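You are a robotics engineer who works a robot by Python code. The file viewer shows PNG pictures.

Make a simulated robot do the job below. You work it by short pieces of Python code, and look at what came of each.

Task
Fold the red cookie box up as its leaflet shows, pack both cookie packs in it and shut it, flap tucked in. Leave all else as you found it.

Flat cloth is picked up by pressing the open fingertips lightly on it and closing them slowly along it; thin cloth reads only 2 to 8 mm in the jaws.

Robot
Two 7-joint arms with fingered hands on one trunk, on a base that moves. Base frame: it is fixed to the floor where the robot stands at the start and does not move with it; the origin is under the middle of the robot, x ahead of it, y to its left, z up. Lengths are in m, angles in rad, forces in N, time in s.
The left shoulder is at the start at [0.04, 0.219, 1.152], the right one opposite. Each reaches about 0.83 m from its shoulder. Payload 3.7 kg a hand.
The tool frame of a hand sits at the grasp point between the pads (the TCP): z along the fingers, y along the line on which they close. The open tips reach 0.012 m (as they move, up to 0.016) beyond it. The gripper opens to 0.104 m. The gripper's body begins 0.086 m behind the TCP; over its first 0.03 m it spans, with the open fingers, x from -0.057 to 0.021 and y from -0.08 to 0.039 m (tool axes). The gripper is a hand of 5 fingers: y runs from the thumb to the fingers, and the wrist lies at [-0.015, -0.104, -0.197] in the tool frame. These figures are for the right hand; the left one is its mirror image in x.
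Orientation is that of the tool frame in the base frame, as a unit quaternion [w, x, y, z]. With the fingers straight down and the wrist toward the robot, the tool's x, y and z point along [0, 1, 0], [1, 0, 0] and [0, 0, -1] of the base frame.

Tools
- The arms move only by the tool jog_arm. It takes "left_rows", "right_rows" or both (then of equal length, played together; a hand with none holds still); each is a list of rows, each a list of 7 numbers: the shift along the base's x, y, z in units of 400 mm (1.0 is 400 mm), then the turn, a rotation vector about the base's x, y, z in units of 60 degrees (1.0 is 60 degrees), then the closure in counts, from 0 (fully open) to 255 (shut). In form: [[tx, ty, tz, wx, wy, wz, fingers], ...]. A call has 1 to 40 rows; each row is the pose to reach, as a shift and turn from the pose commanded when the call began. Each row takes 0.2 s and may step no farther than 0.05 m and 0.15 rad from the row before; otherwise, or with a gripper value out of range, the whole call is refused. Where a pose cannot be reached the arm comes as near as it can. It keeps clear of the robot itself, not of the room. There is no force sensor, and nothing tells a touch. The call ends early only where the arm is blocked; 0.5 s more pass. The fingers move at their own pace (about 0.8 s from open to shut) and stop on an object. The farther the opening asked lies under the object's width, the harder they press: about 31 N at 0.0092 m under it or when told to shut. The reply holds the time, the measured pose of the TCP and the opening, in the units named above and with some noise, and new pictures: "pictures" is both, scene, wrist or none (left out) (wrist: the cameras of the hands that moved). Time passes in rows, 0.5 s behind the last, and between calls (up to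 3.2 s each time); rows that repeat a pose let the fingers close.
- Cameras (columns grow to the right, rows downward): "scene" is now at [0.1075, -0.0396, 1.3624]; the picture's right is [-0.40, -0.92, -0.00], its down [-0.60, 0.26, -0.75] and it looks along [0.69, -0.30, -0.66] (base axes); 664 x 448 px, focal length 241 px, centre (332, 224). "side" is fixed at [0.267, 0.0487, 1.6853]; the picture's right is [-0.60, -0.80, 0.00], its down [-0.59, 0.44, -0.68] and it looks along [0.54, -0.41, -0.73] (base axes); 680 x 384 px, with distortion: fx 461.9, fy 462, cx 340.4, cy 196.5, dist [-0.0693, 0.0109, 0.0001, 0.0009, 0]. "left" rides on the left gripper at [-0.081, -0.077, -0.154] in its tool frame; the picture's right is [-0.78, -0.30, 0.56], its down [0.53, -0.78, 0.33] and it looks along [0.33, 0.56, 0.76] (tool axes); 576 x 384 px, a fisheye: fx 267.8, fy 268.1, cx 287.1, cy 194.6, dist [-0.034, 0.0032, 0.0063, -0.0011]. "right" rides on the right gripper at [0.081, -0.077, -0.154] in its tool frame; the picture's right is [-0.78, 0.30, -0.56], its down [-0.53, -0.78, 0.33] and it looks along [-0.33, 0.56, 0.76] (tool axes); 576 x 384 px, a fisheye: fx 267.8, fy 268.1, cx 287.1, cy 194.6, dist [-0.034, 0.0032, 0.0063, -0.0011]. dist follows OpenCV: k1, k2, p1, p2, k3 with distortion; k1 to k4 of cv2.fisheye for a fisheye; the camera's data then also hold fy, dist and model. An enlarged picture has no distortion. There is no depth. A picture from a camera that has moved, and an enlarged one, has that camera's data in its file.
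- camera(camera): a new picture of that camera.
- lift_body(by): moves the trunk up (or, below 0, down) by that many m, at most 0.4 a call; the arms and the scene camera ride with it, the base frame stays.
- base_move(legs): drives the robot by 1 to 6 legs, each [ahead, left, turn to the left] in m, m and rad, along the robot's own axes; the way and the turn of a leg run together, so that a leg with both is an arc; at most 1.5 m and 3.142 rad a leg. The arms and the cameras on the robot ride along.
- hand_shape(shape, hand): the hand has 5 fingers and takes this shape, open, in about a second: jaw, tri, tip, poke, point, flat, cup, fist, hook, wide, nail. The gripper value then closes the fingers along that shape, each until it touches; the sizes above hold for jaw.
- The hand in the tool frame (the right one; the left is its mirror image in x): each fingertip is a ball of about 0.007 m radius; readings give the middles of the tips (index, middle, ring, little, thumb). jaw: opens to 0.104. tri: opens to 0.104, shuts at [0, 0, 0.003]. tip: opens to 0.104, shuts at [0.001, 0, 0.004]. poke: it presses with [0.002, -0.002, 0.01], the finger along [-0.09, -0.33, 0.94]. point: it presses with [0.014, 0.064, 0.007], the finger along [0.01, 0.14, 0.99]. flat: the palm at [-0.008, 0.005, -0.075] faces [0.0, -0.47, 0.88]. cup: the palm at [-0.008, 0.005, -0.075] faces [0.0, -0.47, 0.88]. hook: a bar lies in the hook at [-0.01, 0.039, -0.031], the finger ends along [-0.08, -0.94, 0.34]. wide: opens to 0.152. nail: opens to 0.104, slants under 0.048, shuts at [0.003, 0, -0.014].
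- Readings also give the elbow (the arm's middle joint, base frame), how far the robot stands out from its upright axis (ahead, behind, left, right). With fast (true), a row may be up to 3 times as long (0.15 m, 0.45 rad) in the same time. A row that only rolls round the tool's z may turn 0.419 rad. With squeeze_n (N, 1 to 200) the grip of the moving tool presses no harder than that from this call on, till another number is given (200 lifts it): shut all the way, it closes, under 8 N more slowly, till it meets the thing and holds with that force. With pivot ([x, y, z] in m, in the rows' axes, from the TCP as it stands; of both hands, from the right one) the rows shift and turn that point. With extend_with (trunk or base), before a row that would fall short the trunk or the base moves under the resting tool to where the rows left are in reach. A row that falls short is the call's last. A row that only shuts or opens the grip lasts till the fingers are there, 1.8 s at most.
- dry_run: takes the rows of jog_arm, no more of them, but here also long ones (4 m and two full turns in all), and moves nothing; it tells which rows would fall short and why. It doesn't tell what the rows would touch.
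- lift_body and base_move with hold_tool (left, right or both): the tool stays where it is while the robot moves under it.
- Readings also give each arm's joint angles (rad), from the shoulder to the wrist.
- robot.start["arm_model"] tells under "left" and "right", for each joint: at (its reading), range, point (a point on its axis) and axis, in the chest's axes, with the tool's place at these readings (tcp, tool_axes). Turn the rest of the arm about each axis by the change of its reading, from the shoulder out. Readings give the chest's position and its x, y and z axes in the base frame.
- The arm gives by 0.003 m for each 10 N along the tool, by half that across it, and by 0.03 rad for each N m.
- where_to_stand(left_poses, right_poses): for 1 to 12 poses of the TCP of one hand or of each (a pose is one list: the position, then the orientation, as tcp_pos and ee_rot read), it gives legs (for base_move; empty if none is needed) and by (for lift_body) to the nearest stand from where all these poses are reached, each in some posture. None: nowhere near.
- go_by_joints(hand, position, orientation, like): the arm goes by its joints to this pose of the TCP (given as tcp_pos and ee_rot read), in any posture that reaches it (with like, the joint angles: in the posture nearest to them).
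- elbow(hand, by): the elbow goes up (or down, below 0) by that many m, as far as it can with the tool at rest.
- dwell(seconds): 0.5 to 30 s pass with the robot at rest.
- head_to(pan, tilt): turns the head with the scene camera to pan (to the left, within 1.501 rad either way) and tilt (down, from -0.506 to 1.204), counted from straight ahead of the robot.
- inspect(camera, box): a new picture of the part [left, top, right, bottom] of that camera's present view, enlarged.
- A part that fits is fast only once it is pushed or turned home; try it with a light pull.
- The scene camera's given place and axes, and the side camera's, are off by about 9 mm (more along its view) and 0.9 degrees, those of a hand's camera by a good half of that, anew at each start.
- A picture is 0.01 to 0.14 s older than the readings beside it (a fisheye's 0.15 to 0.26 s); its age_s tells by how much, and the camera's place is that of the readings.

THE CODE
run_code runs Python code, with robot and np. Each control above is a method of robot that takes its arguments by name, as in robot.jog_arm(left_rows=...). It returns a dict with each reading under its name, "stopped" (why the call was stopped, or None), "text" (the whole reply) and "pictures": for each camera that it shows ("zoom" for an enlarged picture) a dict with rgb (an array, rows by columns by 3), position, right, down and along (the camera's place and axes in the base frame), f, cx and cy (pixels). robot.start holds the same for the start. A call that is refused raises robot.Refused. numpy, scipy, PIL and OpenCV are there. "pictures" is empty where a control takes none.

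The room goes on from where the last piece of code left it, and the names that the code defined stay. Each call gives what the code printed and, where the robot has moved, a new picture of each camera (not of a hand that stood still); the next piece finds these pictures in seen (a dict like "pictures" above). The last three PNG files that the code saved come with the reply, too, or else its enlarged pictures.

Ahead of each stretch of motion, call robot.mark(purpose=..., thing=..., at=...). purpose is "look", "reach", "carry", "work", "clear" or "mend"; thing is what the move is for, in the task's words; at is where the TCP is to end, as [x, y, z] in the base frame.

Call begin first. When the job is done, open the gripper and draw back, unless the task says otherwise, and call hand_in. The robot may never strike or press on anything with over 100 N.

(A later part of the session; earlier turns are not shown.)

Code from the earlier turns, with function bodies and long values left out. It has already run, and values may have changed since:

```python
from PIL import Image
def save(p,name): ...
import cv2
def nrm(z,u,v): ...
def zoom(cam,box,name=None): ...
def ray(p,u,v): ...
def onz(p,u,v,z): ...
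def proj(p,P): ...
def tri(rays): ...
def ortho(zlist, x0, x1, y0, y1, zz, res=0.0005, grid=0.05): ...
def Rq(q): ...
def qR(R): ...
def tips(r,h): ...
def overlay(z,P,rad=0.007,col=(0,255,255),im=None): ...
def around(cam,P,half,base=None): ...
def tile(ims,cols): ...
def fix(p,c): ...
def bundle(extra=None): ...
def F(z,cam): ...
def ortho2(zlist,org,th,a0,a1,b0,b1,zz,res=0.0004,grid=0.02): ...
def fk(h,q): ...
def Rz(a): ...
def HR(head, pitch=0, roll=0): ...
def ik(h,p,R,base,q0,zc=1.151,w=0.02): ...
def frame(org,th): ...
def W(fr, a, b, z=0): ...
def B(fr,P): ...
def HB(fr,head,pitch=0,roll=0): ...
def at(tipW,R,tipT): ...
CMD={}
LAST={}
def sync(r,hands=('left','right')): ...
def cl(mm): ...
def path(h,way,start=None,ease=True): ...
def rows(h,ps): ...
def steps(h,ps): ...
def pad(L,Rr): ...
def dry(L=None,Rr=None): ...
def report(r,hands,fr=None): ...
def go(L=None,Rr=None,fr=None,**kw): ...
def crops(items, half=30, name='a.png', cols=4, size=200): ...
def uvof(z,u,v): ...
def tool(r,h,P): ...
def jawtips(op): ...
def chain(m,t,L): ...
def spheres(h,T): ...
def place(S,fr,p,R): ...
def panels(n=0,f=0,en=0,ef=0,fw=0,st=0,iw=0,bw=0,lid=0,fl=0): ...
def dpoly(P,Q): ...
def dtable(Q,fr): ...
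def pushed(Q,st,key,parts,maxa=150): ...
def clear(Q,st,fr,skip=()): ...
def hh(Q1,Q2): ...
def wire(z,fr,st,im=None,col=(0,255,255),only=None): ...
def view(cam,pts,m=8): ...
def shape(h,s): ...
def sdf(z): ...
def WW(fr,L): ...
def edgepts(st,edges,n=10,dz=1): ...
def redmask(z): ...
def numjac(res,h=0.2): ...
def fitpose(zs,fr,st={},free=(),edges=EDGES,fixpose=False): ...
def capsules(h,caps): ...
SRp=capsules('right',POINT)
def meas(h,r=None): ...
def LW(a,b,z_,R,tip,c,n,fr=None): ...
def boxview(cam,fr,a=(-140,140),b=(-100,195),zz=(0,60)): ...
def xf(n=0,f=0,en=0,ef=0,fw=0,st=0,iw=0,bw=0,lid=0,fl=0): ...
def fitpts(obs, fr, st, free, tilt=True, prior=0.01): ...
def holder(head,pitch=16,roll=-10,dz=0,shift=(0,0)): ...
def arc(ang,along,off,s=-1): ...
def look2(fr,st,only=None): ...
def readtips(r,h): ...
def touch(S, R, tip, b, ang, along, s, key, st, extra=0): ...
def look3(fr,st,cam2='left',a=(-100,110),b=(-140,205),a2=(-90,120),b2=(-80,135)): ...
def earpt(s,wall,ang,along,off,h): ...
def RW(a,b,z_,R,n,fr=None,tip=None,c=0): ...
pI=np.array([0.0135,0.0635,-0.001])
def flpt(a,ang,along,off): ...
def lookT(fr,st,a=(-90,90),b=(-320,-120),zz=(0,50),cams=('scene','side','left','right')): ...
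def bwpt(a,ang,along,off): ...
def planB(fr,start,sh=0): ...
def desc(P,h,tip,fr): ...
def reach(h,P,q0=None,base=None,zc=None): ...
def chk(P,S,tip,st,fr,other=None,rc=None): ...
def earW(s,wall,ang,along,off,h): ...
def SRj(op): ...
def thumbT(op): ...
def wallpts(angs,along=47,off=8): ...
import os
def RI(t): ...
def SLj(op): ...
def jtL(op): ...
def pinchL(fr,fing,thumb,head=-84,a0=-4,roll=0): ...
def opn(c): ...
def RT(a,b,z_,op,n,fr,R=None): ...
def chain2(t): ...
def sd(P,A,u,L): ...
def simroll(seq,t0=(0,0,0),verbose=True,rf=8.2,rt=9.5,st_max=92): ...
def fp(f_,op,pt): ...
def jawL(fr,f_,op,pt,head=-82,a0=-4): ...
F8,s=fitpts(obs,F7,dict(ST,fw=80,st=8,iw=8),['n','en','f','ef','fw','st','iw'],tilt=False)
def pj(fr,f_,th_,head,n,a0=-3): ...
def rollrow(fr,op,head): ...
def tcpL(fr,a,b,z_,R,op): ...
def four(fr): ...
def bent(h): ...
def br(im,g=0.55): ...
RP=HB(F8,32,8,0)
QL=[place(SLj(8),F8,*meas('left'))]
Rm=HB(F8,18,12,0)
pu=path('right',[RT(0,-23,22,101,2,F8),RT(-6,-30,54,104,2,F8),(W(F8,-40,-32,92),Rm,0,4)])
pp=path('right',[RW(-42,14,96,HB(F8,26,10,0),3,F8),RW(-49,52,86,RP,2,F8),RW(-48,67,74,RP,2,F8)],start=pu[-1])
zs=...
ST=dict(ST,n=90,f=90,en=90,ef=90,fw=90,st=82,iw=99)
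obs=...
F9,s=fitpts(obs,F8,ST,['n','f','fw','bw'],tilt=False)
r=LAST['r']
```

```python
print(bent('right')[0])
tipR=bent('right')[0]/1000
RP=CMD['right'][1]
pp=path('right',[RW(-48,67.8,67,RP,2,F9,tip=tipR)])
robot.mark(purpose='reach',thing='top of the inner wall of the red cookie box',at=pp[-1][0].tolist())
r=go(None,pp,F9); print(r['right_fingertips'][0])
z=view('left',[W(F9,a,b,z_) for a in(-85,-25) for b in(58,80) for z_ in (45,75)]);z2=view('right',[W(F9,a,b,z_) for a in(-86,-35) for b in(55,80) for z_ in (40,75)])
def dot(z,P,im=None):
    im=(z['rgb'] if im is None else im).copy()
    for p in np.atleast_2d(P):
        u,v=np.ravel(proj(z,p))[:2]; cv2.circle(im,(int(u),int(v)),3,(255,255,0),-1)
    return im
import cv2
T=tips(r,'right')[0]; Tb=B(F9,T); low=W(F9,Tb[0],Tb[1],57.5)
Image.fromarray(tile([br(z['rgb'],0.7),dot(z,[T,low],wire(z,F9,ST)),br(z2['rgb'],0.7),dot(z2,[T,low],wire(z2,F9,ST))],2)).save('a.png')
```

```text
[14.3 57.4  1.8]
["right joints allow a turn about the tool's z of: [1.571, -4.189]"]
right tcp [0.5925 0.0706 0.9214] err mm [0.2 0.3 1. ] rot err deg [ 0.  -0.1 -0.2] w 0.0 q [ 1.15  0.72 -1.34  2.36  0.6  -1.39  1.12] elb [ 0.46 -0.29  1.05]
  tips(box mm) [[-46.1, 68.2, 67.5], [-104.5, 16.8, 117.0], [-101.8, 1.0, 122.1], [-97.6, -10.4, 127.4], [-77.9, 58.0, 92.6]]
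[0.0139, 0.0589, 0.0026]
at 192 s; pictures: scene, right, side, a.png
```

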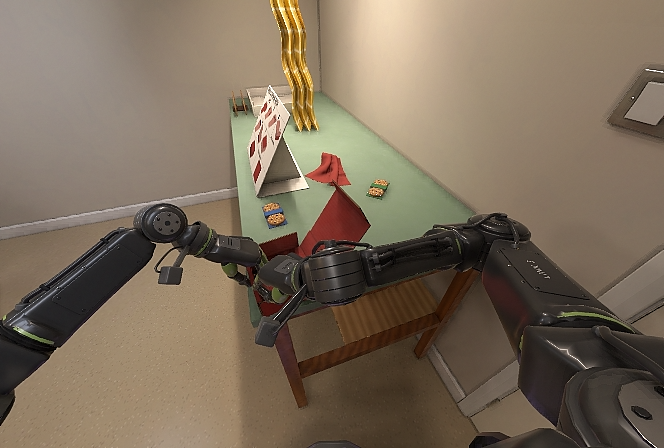

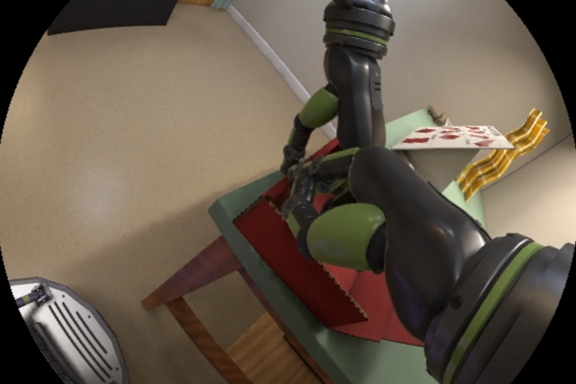

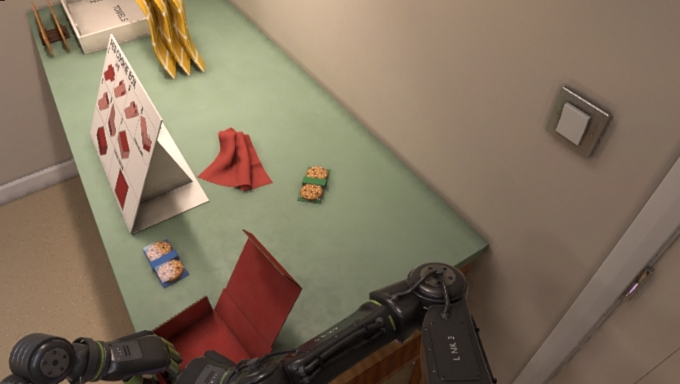

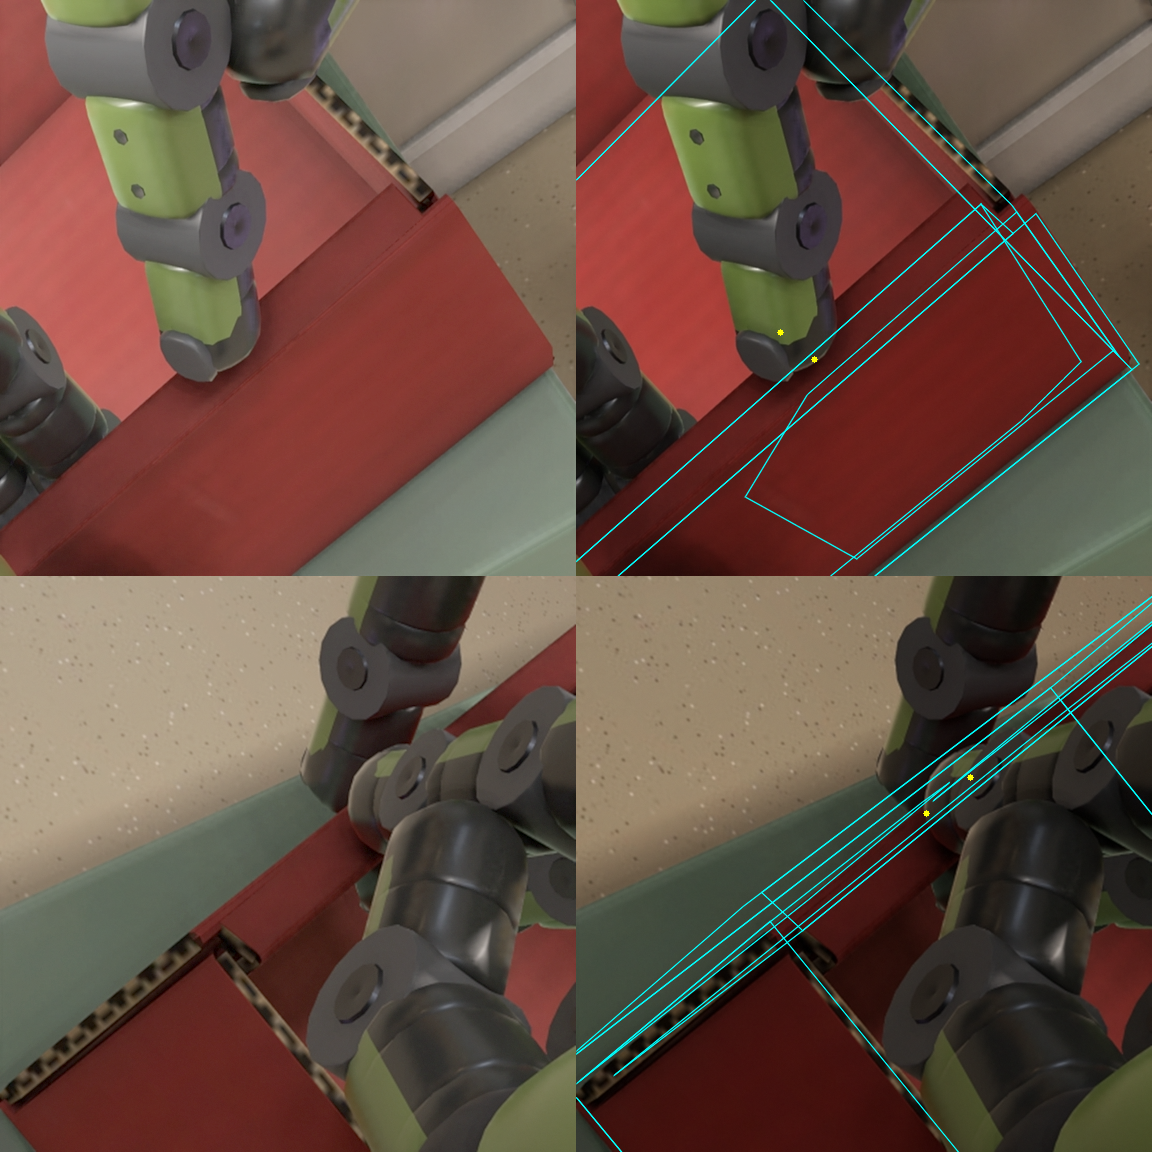

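```python
zs=lookT(F9,ST,a=(-90,90),b=(-75,80),zz=(0,60))
print(bent('left'))
```

```text
[[ -5.2  13.5   2.6]
 [ 11.7  11.9   2.6]
 [ 26.7  10.5  -3.4]
 [ 41.8  11.  -12.4]
 [ -1.8  -3.9   1.6]]
at 192 s; pictures: scene, side, a.png, b.png
```

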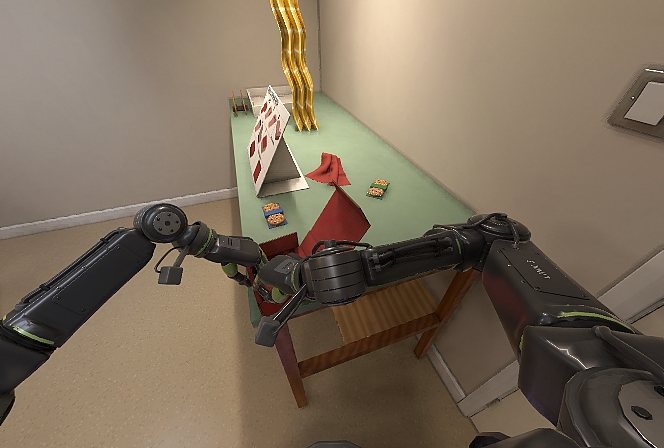

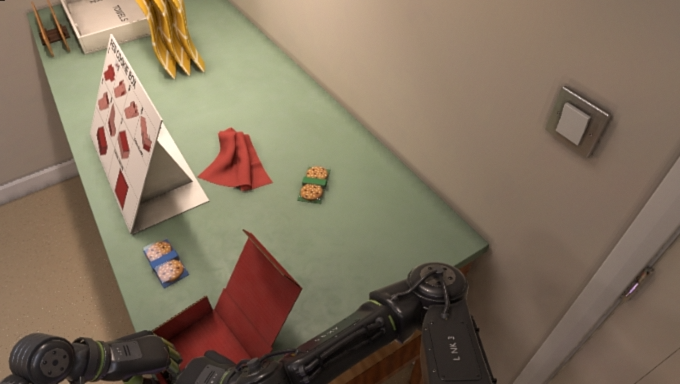

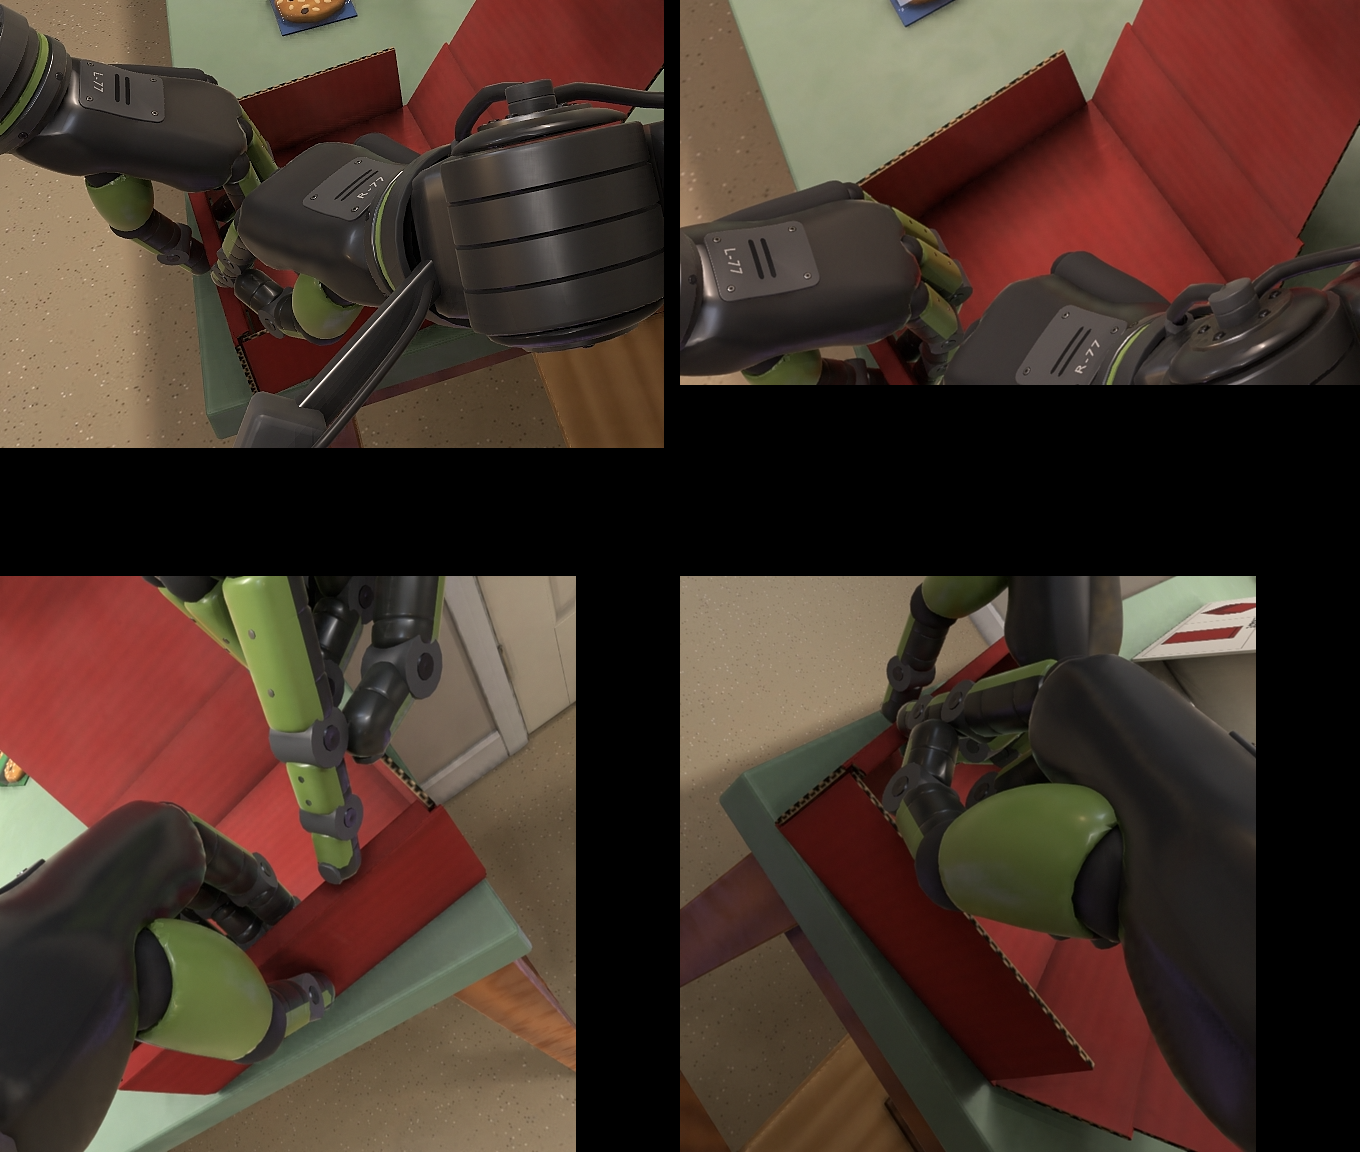

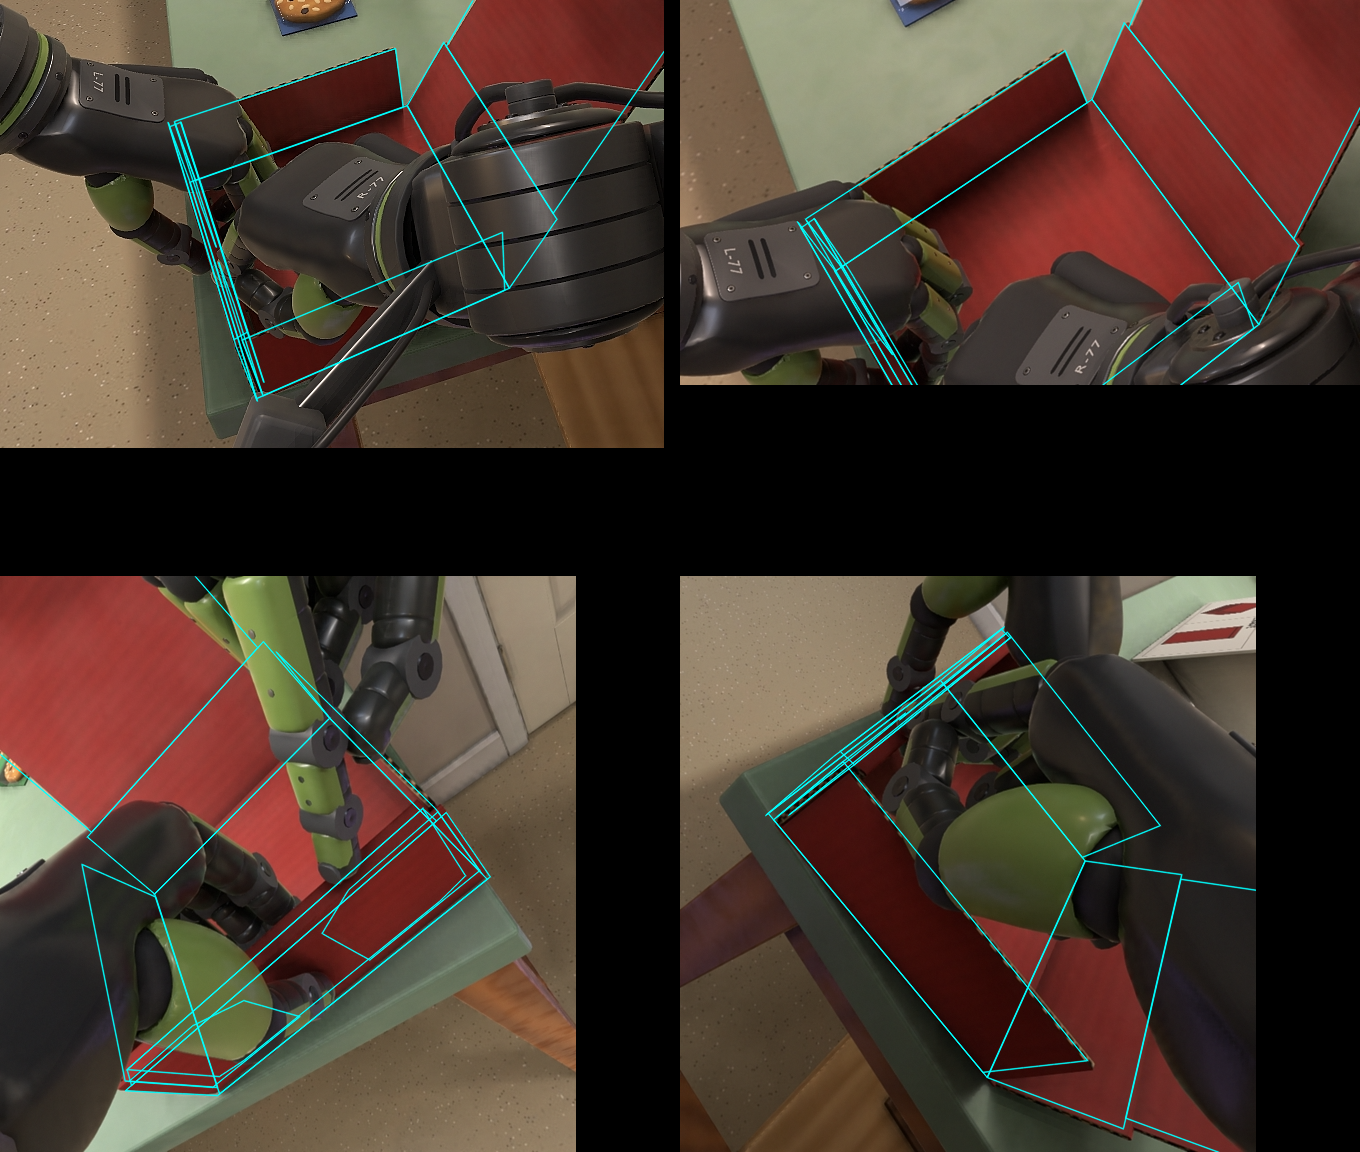

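```python
tipR=np.array(LAST['r']['right_fingertips'][0])
pp=path('right',[RW(-46.5,67.5,54,RP,4,F9,tip=tipR)]); pp+=[pp[-1]]
robot.mark(purpose='work',thing='top of the inner wall of the red cookie box',at=pp[-1][0].tolist())
r=go(None,pp,F9); print(r['right_fingertips'][0]); print(r['text'][:300]); print(r['text'][-400:])
print(np.round(B(F9,tips(r,'left')),1),r['left_width'])
z=view('left',[W(F9,a,b,z_) for a in(-85,-25) for b in(58,80) for z_ in (45,75)]);z2=view('right',[W(F9,a,b,z_) for a in(-86,-35) for b in(55,80) for z_ in (40,75)])
Image.fromarray(tile([br(z['rgb'],0.7),wire(z,F9,ST),br(z2['rgb'],0.7),wire(z2,F9,ST)],2)).save('a.png'); os.remove('b.png')
```

```text
["right joints allow a turn about the tool's z of: [1.571, -4.189]"]
right tcp [0.5912 0.0705 0.9083] err mm [-1.   0.8  0.3] rot err deg [ 0.4 -0.6  0.2] w 0.0961 q [ 1.12  0.73 -1.36  2.36  0.55 -1.36  1.12] elb [ 0.46 -0.29  1.05]
  tips(box mm) [[-41.7, 72.5, 64.3], [-106.2, 16.4, 103.7], [-103.5, 0.6, 108.7], [-99.3, -10.9, 114.1], [-79.7, 57.9, 79.8]]
[0.0152, 0.0673, -0.0055]
clock: 193.7
left_tcp_pos: [0.6846, 0.1187, 0.8894]
left_ee_rot: [0.001, 0.999, -0.043, 0.001]
left_width: 0.0084
left_shape: jaw
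left_fingertips: [[-0.0104, 0.0129, 0.0034], [0.0094, 0.0118, 0.0028], [0.0263, 0.0121, -0.0018], [0.0421, 0.011, -0.0118], [-0.0019, -0.0054, 0.0011]]
left_joint angles:
36, 1.115]
right_elbow: [0.4592, -0.2897, 1.0469]
right joints allow a turn about the tool's z of: [1.571, -4.189]
trunk travel left (down, up): [-0.389, 0.083]
robot x, y, heading: [0.1909, 0.123, 0.005]
stands out: [0.57, 0.35, 0.391, 0.484]
chest position: [0.194, 0.1205, 1.1534]
chest axes: [[1.0, 0.0032, -0.0021], [-0.0032, 1.0, 0.0005], [0.0021, -0.0005, 1.0]]
head pan, tilt: [-0.414, 0.716]
[[-11.7  63.4  26.4]
 [  8.1  61.7  27. ]
 [ 24.7  58.9  31.7]
 [ 40.5  57.8  41.7]
 [ -0.7  80.3  28.7]] 0.0084
at 194 s; pictures: scene, right, side, a.png
```

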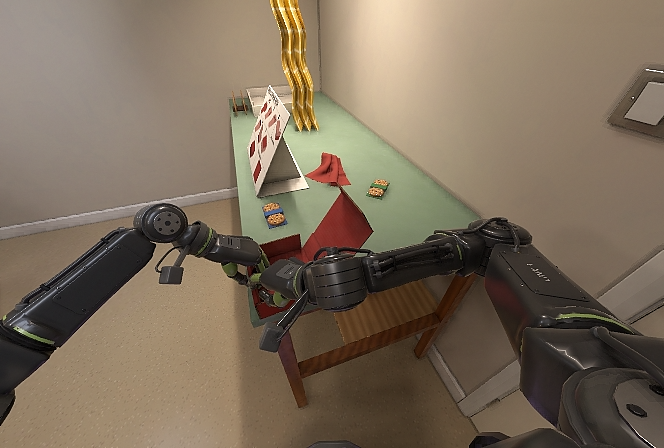

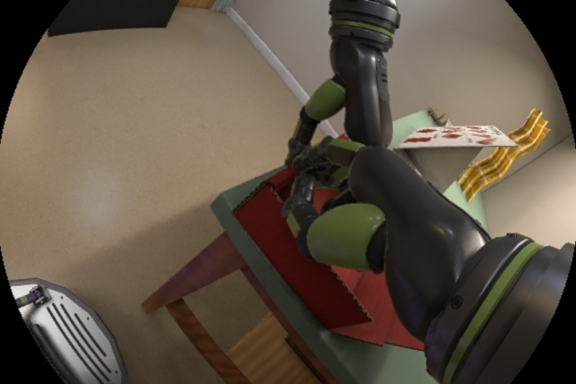

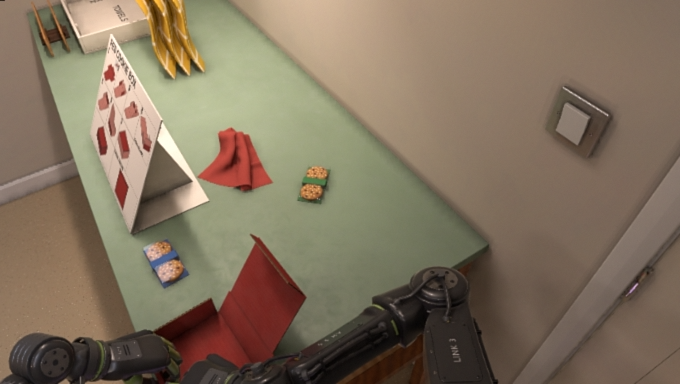

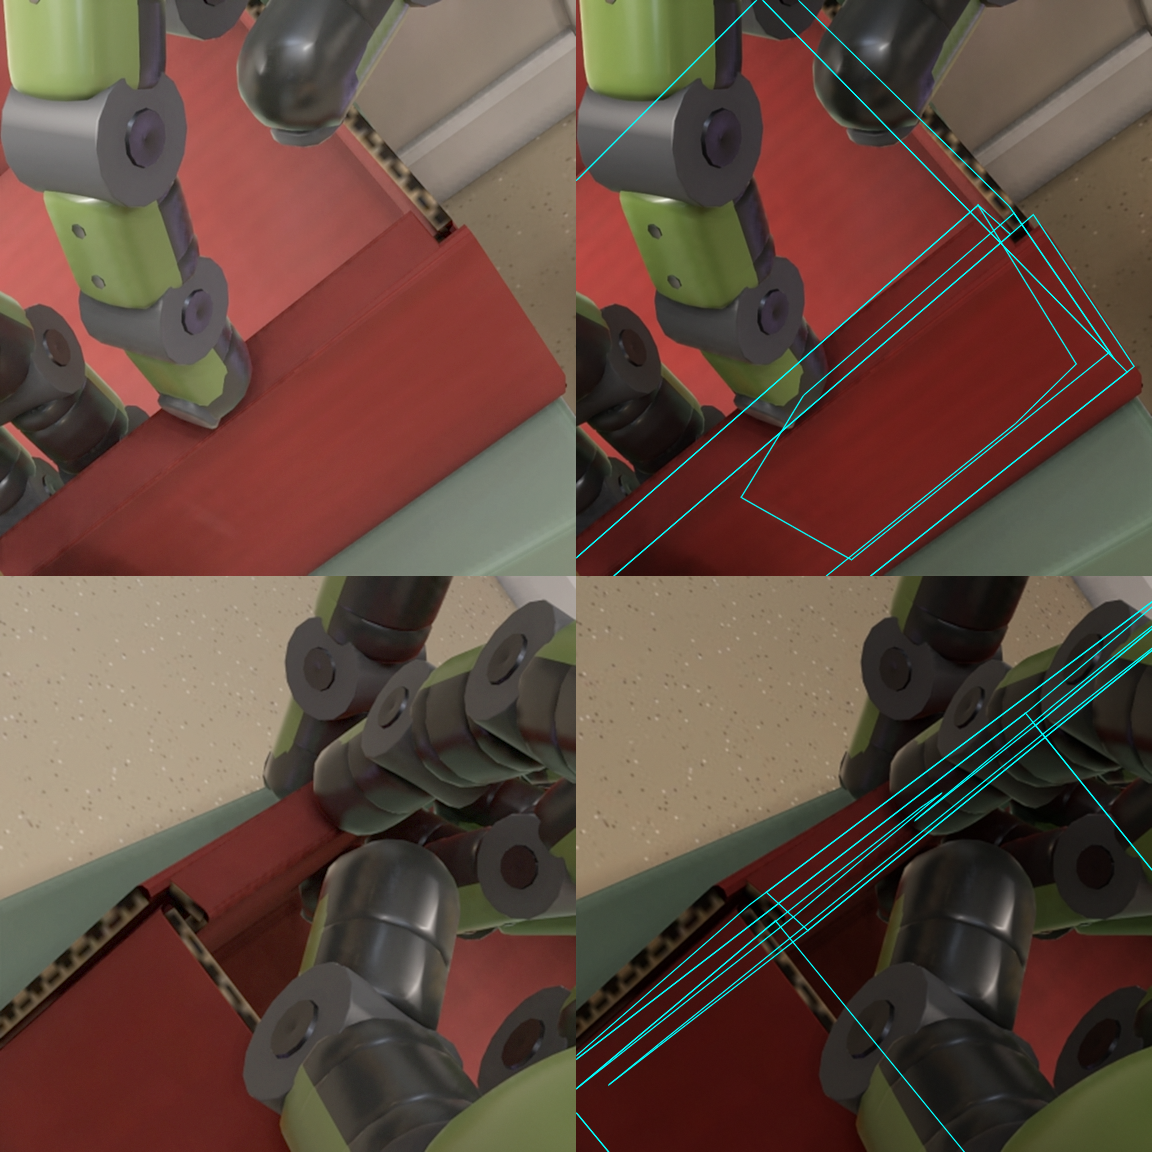

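```python
QL=[place(SLj(8),F9,*meas('left'))]
for hd,pt,a_ in [(0,-20,-56),(5,-20,-58),(10,-20,-58),(0,-24,-60),(-5,-20,-56)]:
    R=HB(F9,hd,pt,0); x=RW(a_,69,64,R,1,F9); Q=place(SRp,F9,x[0],R); print(hd,pt,a_,hh(Q,QL[0]),clear(Q,ST,F9),np.round(reach('right',[x[:3]])[0][1],2))
RP2=HB(F9,2,-21,0)
pp=path('right',[RW(-48,68,70,RP,2,F9,tip=tipR),RW(-58,69,74,RP2,5,F9)])
chk(pp,SRp,pI,ST,F9,QL)
r=dry(None,pp)
```

```text
0 -20 -56 (23, 0, 5) {'en': (2, 0), 'fw': (1, 0), 'st': (-1, 0), 'iw': (0, 0)} [ 1.29  0.41 -1.23  2.04  1.13 -1.85  1.42]
5 -20 -58 (25, 0, 5) {'en': (2, 0), 'fw': (1, 0), 'st': (-1, 0), 'iw': (0, 0)} [ 1.29  0.44 -1.23  2.05  1.14 -1.81  1.33]
10 -20 -58 (24, 0, 5) {'en': (2, 0), 'fw': (1, 0), 'st': (-1, 0), 'iw': (0, 0)} [ 1.3   0.47 -1.24  2.05  1.16 -1.77  1.23]
0 -24 -60 (24, 0, 5) {'n': (14, 0), 'en': (2, 0), 'fw': (1, 0), 'st': (-1, 0), 'iw': (0, 0)} [ 1.3   0.41 -1.22  1.99  1.2  -1.86  1.4 ]
-5 -20 -56 (23, 0, 5) {'en': (2, 0), 'fw': (1, 0), 'st': (-1, 0), 'iw': (0, 0)} [ 1.28  0.39 -1.22  2.04  1.11 -1.89  1.52]
0 [-43  69  64] {'en': (2, 0), 'fw': (2, 0), 'st': (0, 0), 'iw': (0, 0)} hh (24, 0, 0) 
1 [-44  69  74] {'en': (12, 0), 'fw': (11, 0), 'st': (9, 0), 'iw': (9, 0)} hh (24, 0, 5) 
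2 [-45  70  79] {'st': (14, 0), 'iw': (14, 0)} hh (23, 0, 5) 
3 [-47  70  79] {'st': (15, 0), 'iw': (15, 0)} hh (22, 0, 5) 
4 [-51  70  78] {'fw': (14, 0), 'st': (13, 0), 'iw': (13, 0)} hh (22, 0, 5) 
5 [-56  69  75] {'en': (13, 0), 'fw': (12, 0), 'st': (11, 0), 'iw': (11, 0)} hh (23, 0, 5) 
6 [-58  69  74] {'en': (12, 0), 'fw': (11, 0), 'st': (9, 0), 'iw': (9, 0)} hh (23, 0, 5) 
right rows 7 max step [0.012 0.186]
every row is in reach
right fingertips at the last pose, as now bent (base frame): [[0.63, 0.112, 0.937], [0.581, 0.082, 1.012], [0.582, 0.067, 1.018], [0.585, 0.055, 1.022], [0.603, 0.111, 0.971]]
at 194 s; pictures: scene, side
```

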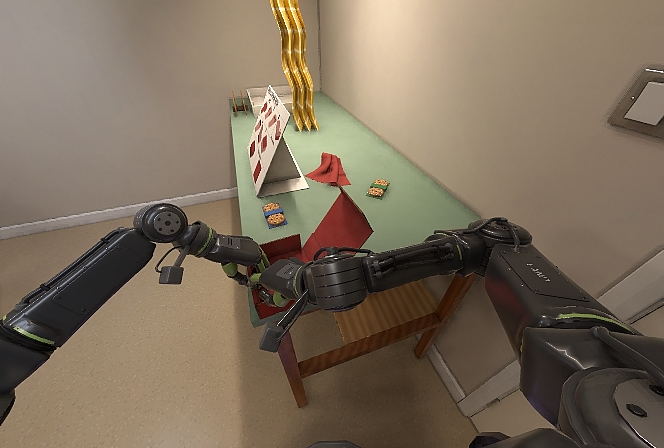

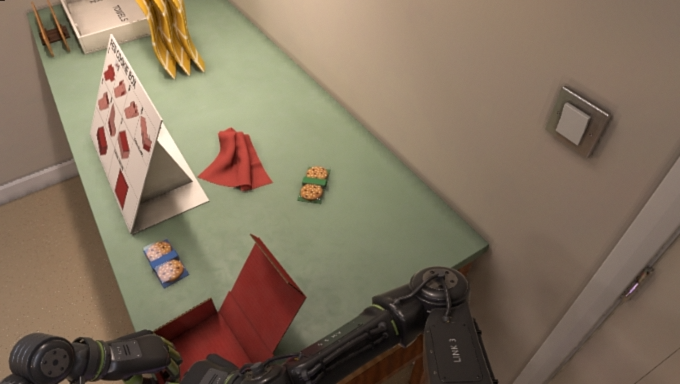

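```python
RP2=HB(F9,0,-13,0)
pp=path('right',[RW(-48,68,67,RP,2,F9,tip=tipR),RW(-54,69,74,RP2,6,F9)]); pp+=[pp[-1]]
print(steps('right',pp))
robot.mark(purpose='mend',thing='top of the inner wall of the red cookie box',at=pp[-1][0].tolist())
r=go(None,pp,F9); print(r['right_fingertips'][0]); print(np.round(B(F9,tips(r,'left')),1),r['left_width'])
zs=lookT(F9,ST,a=(-90,90),b=(-75,80),zz=(0,60))
```

```text
(np.float64(0.009170991207989952), 0.13267913609742152)
["right joints allow a turn about the tool's z of: [2.094, -3.316]"]
right tcp [0.568  0.0936 0.9468] err mm [-1.4  0.8 -0.1] rot err deg [-0.1 -0.3  0. ] w 0.0961 q [ 1.37  0.43 -1.33  2.15  1.06 -1.81  1.53] elb [ 0.52 -0.21  1.1 ]
  tips(box mm) [[-56.5, 69.0, 73.2], [-112.3, 46.6, 144.3], [-114.1, 31.1, 150.4], [-112.9, 18.9, 155.7], [-82.7, 73.8, 106.9]]
[0.0126, 0.0625, 0.0003]
[[-7.5 65.3 27.3]
 [ 6.3 62.4 27. ]
 [23.7 58.9 32.3]
 [37.9 54.1 42.8]
 [ 1.9 81.  27.3]] 0.0086
at 196 s; pictures: scene, right, side, a.png, b.png
```

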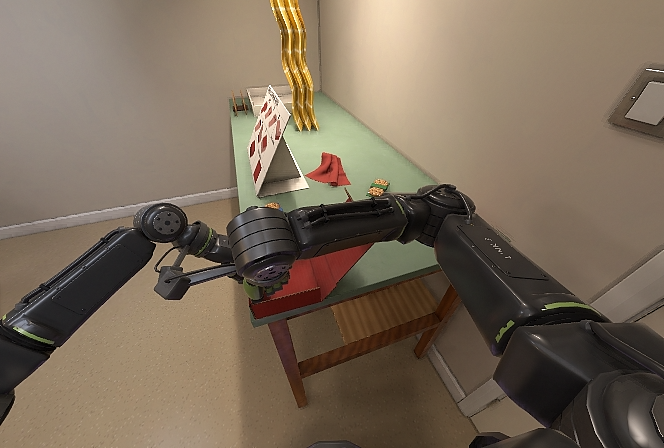

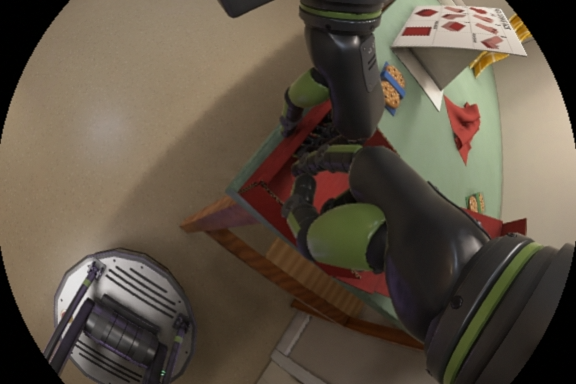

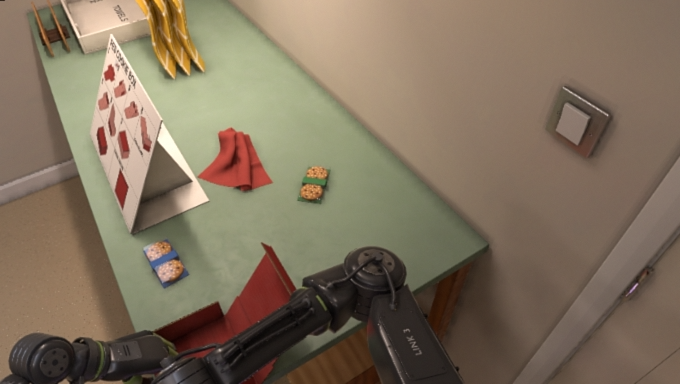

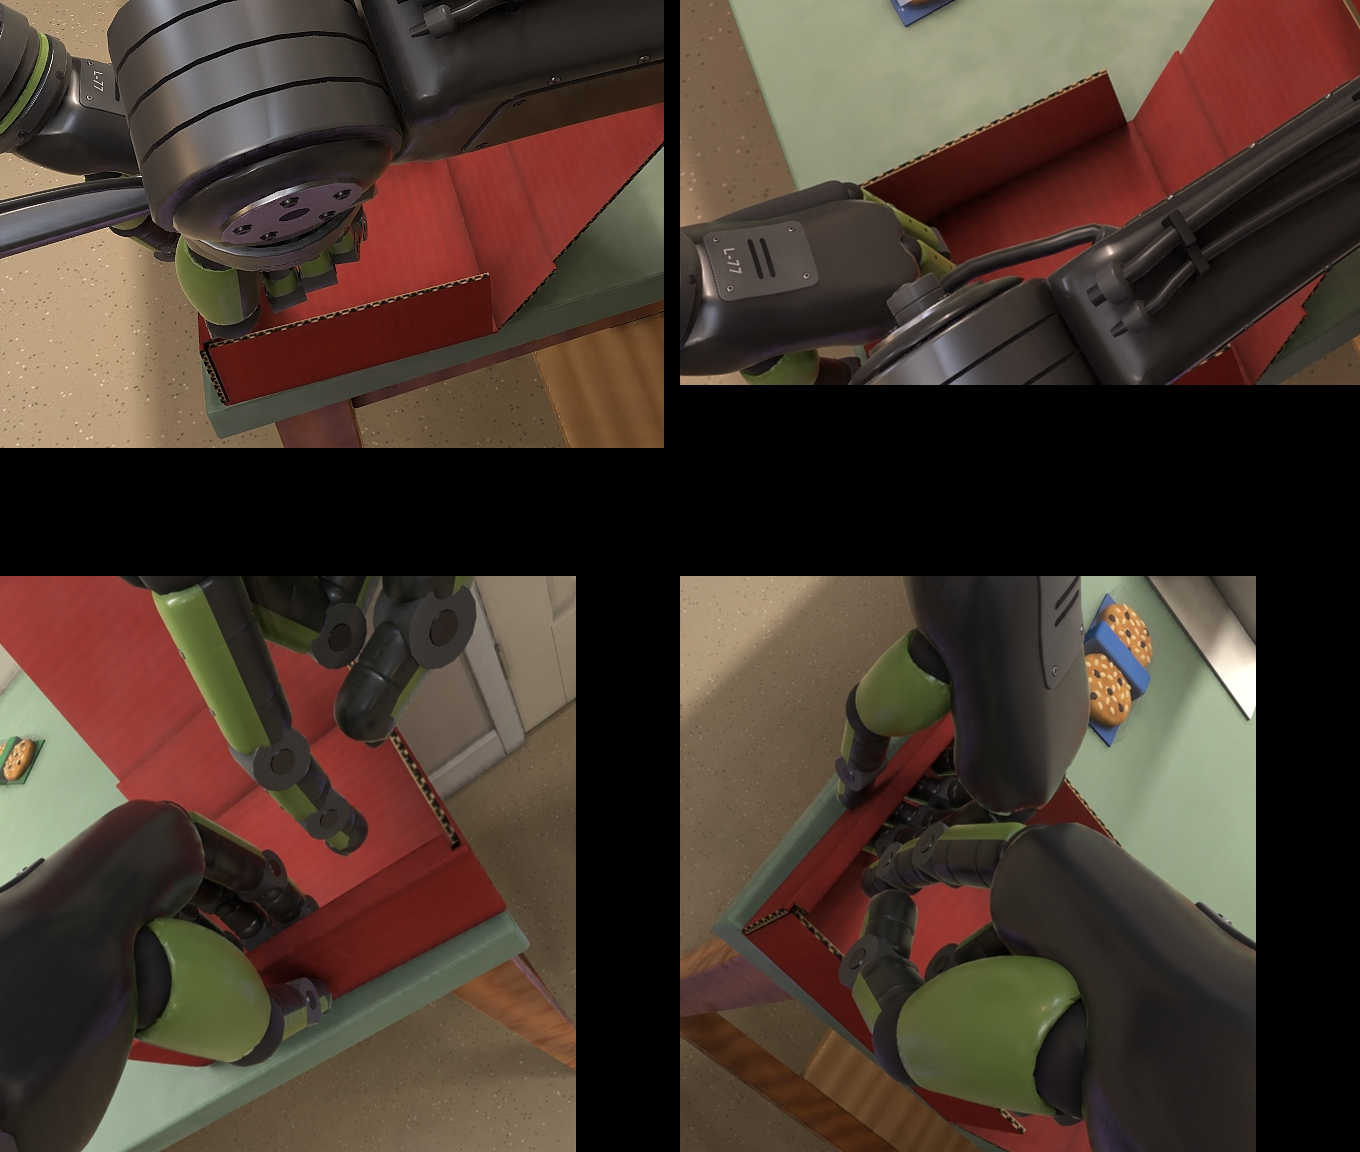

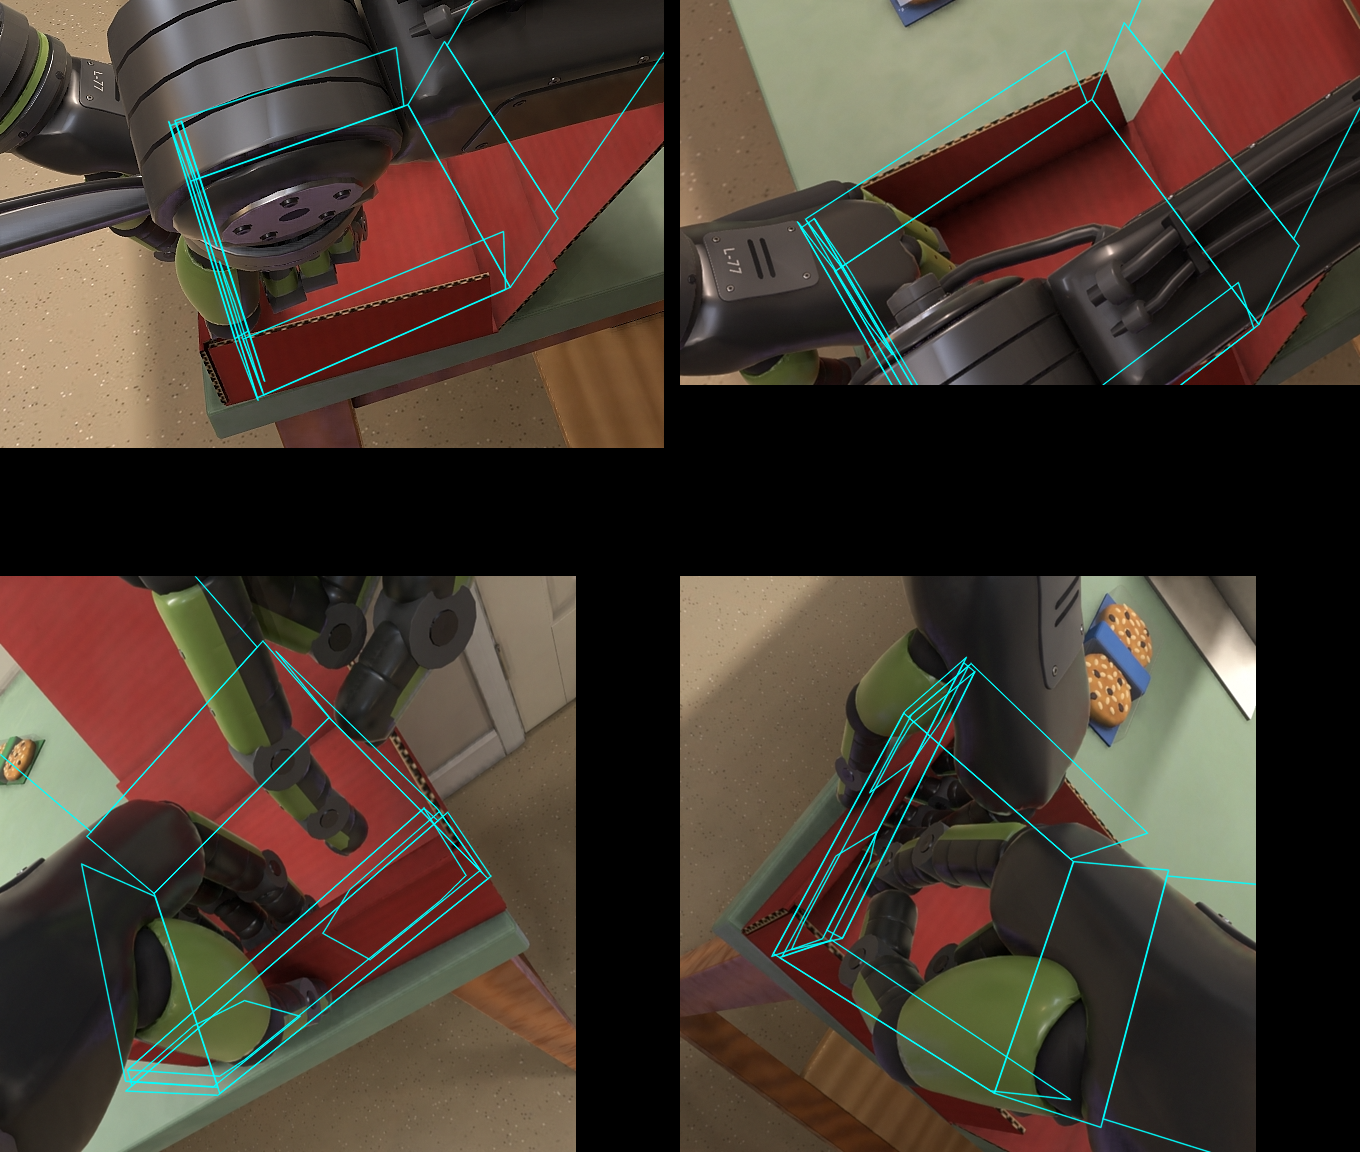

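```python
p,R,c=CMD['left']
pl=path('left',[(p+np.array([0,0,-0.010]),R,c,3)]); pl+=[pl[-1]]*2
robot.mark(purpose='work',thing='inner wall of the red cookie box',at=pl[-1][0].tolist())
r=go(pl,None,F8); print(r['left_fingertips'],r['left_width'])
zs=lookT(F8,ST,a=(-90,90),b=(-75,80),zz=(0,60))
```

```text
["left joints allow a turn about the tool's z of: [1.396, -1.396]"]
left tcp [0.6847 0.1207 0.8885] err mm [ 2.3  1.7 10.9] rot err deg [-0.6 -0.3  0.1] w 0.009 q [ 1.16  0.36 -1.13  1.39  1.59 -1.28 -0.8 ] elb [0.51 0.44 1.04]
  tips(box mm) [[-5.2, 59.8, 25.6], [10.1, 58.1, 26.0], [25.7, 59.0, 31.4], [40.8, 56.5, 42.4], [1.4, 77.8, 26.3]]
[[-0.0042, 0.0121, 0.0034], [0.0111, 0.0137, 0.0031], [0.0267, 0.0128, -0.0022], [0.0419, 0.0152, -0.0131], [0.0022, -0.0059, 0.0025]] 0.009
at 197 s; pictures: scene, side, a.png, b.png
```

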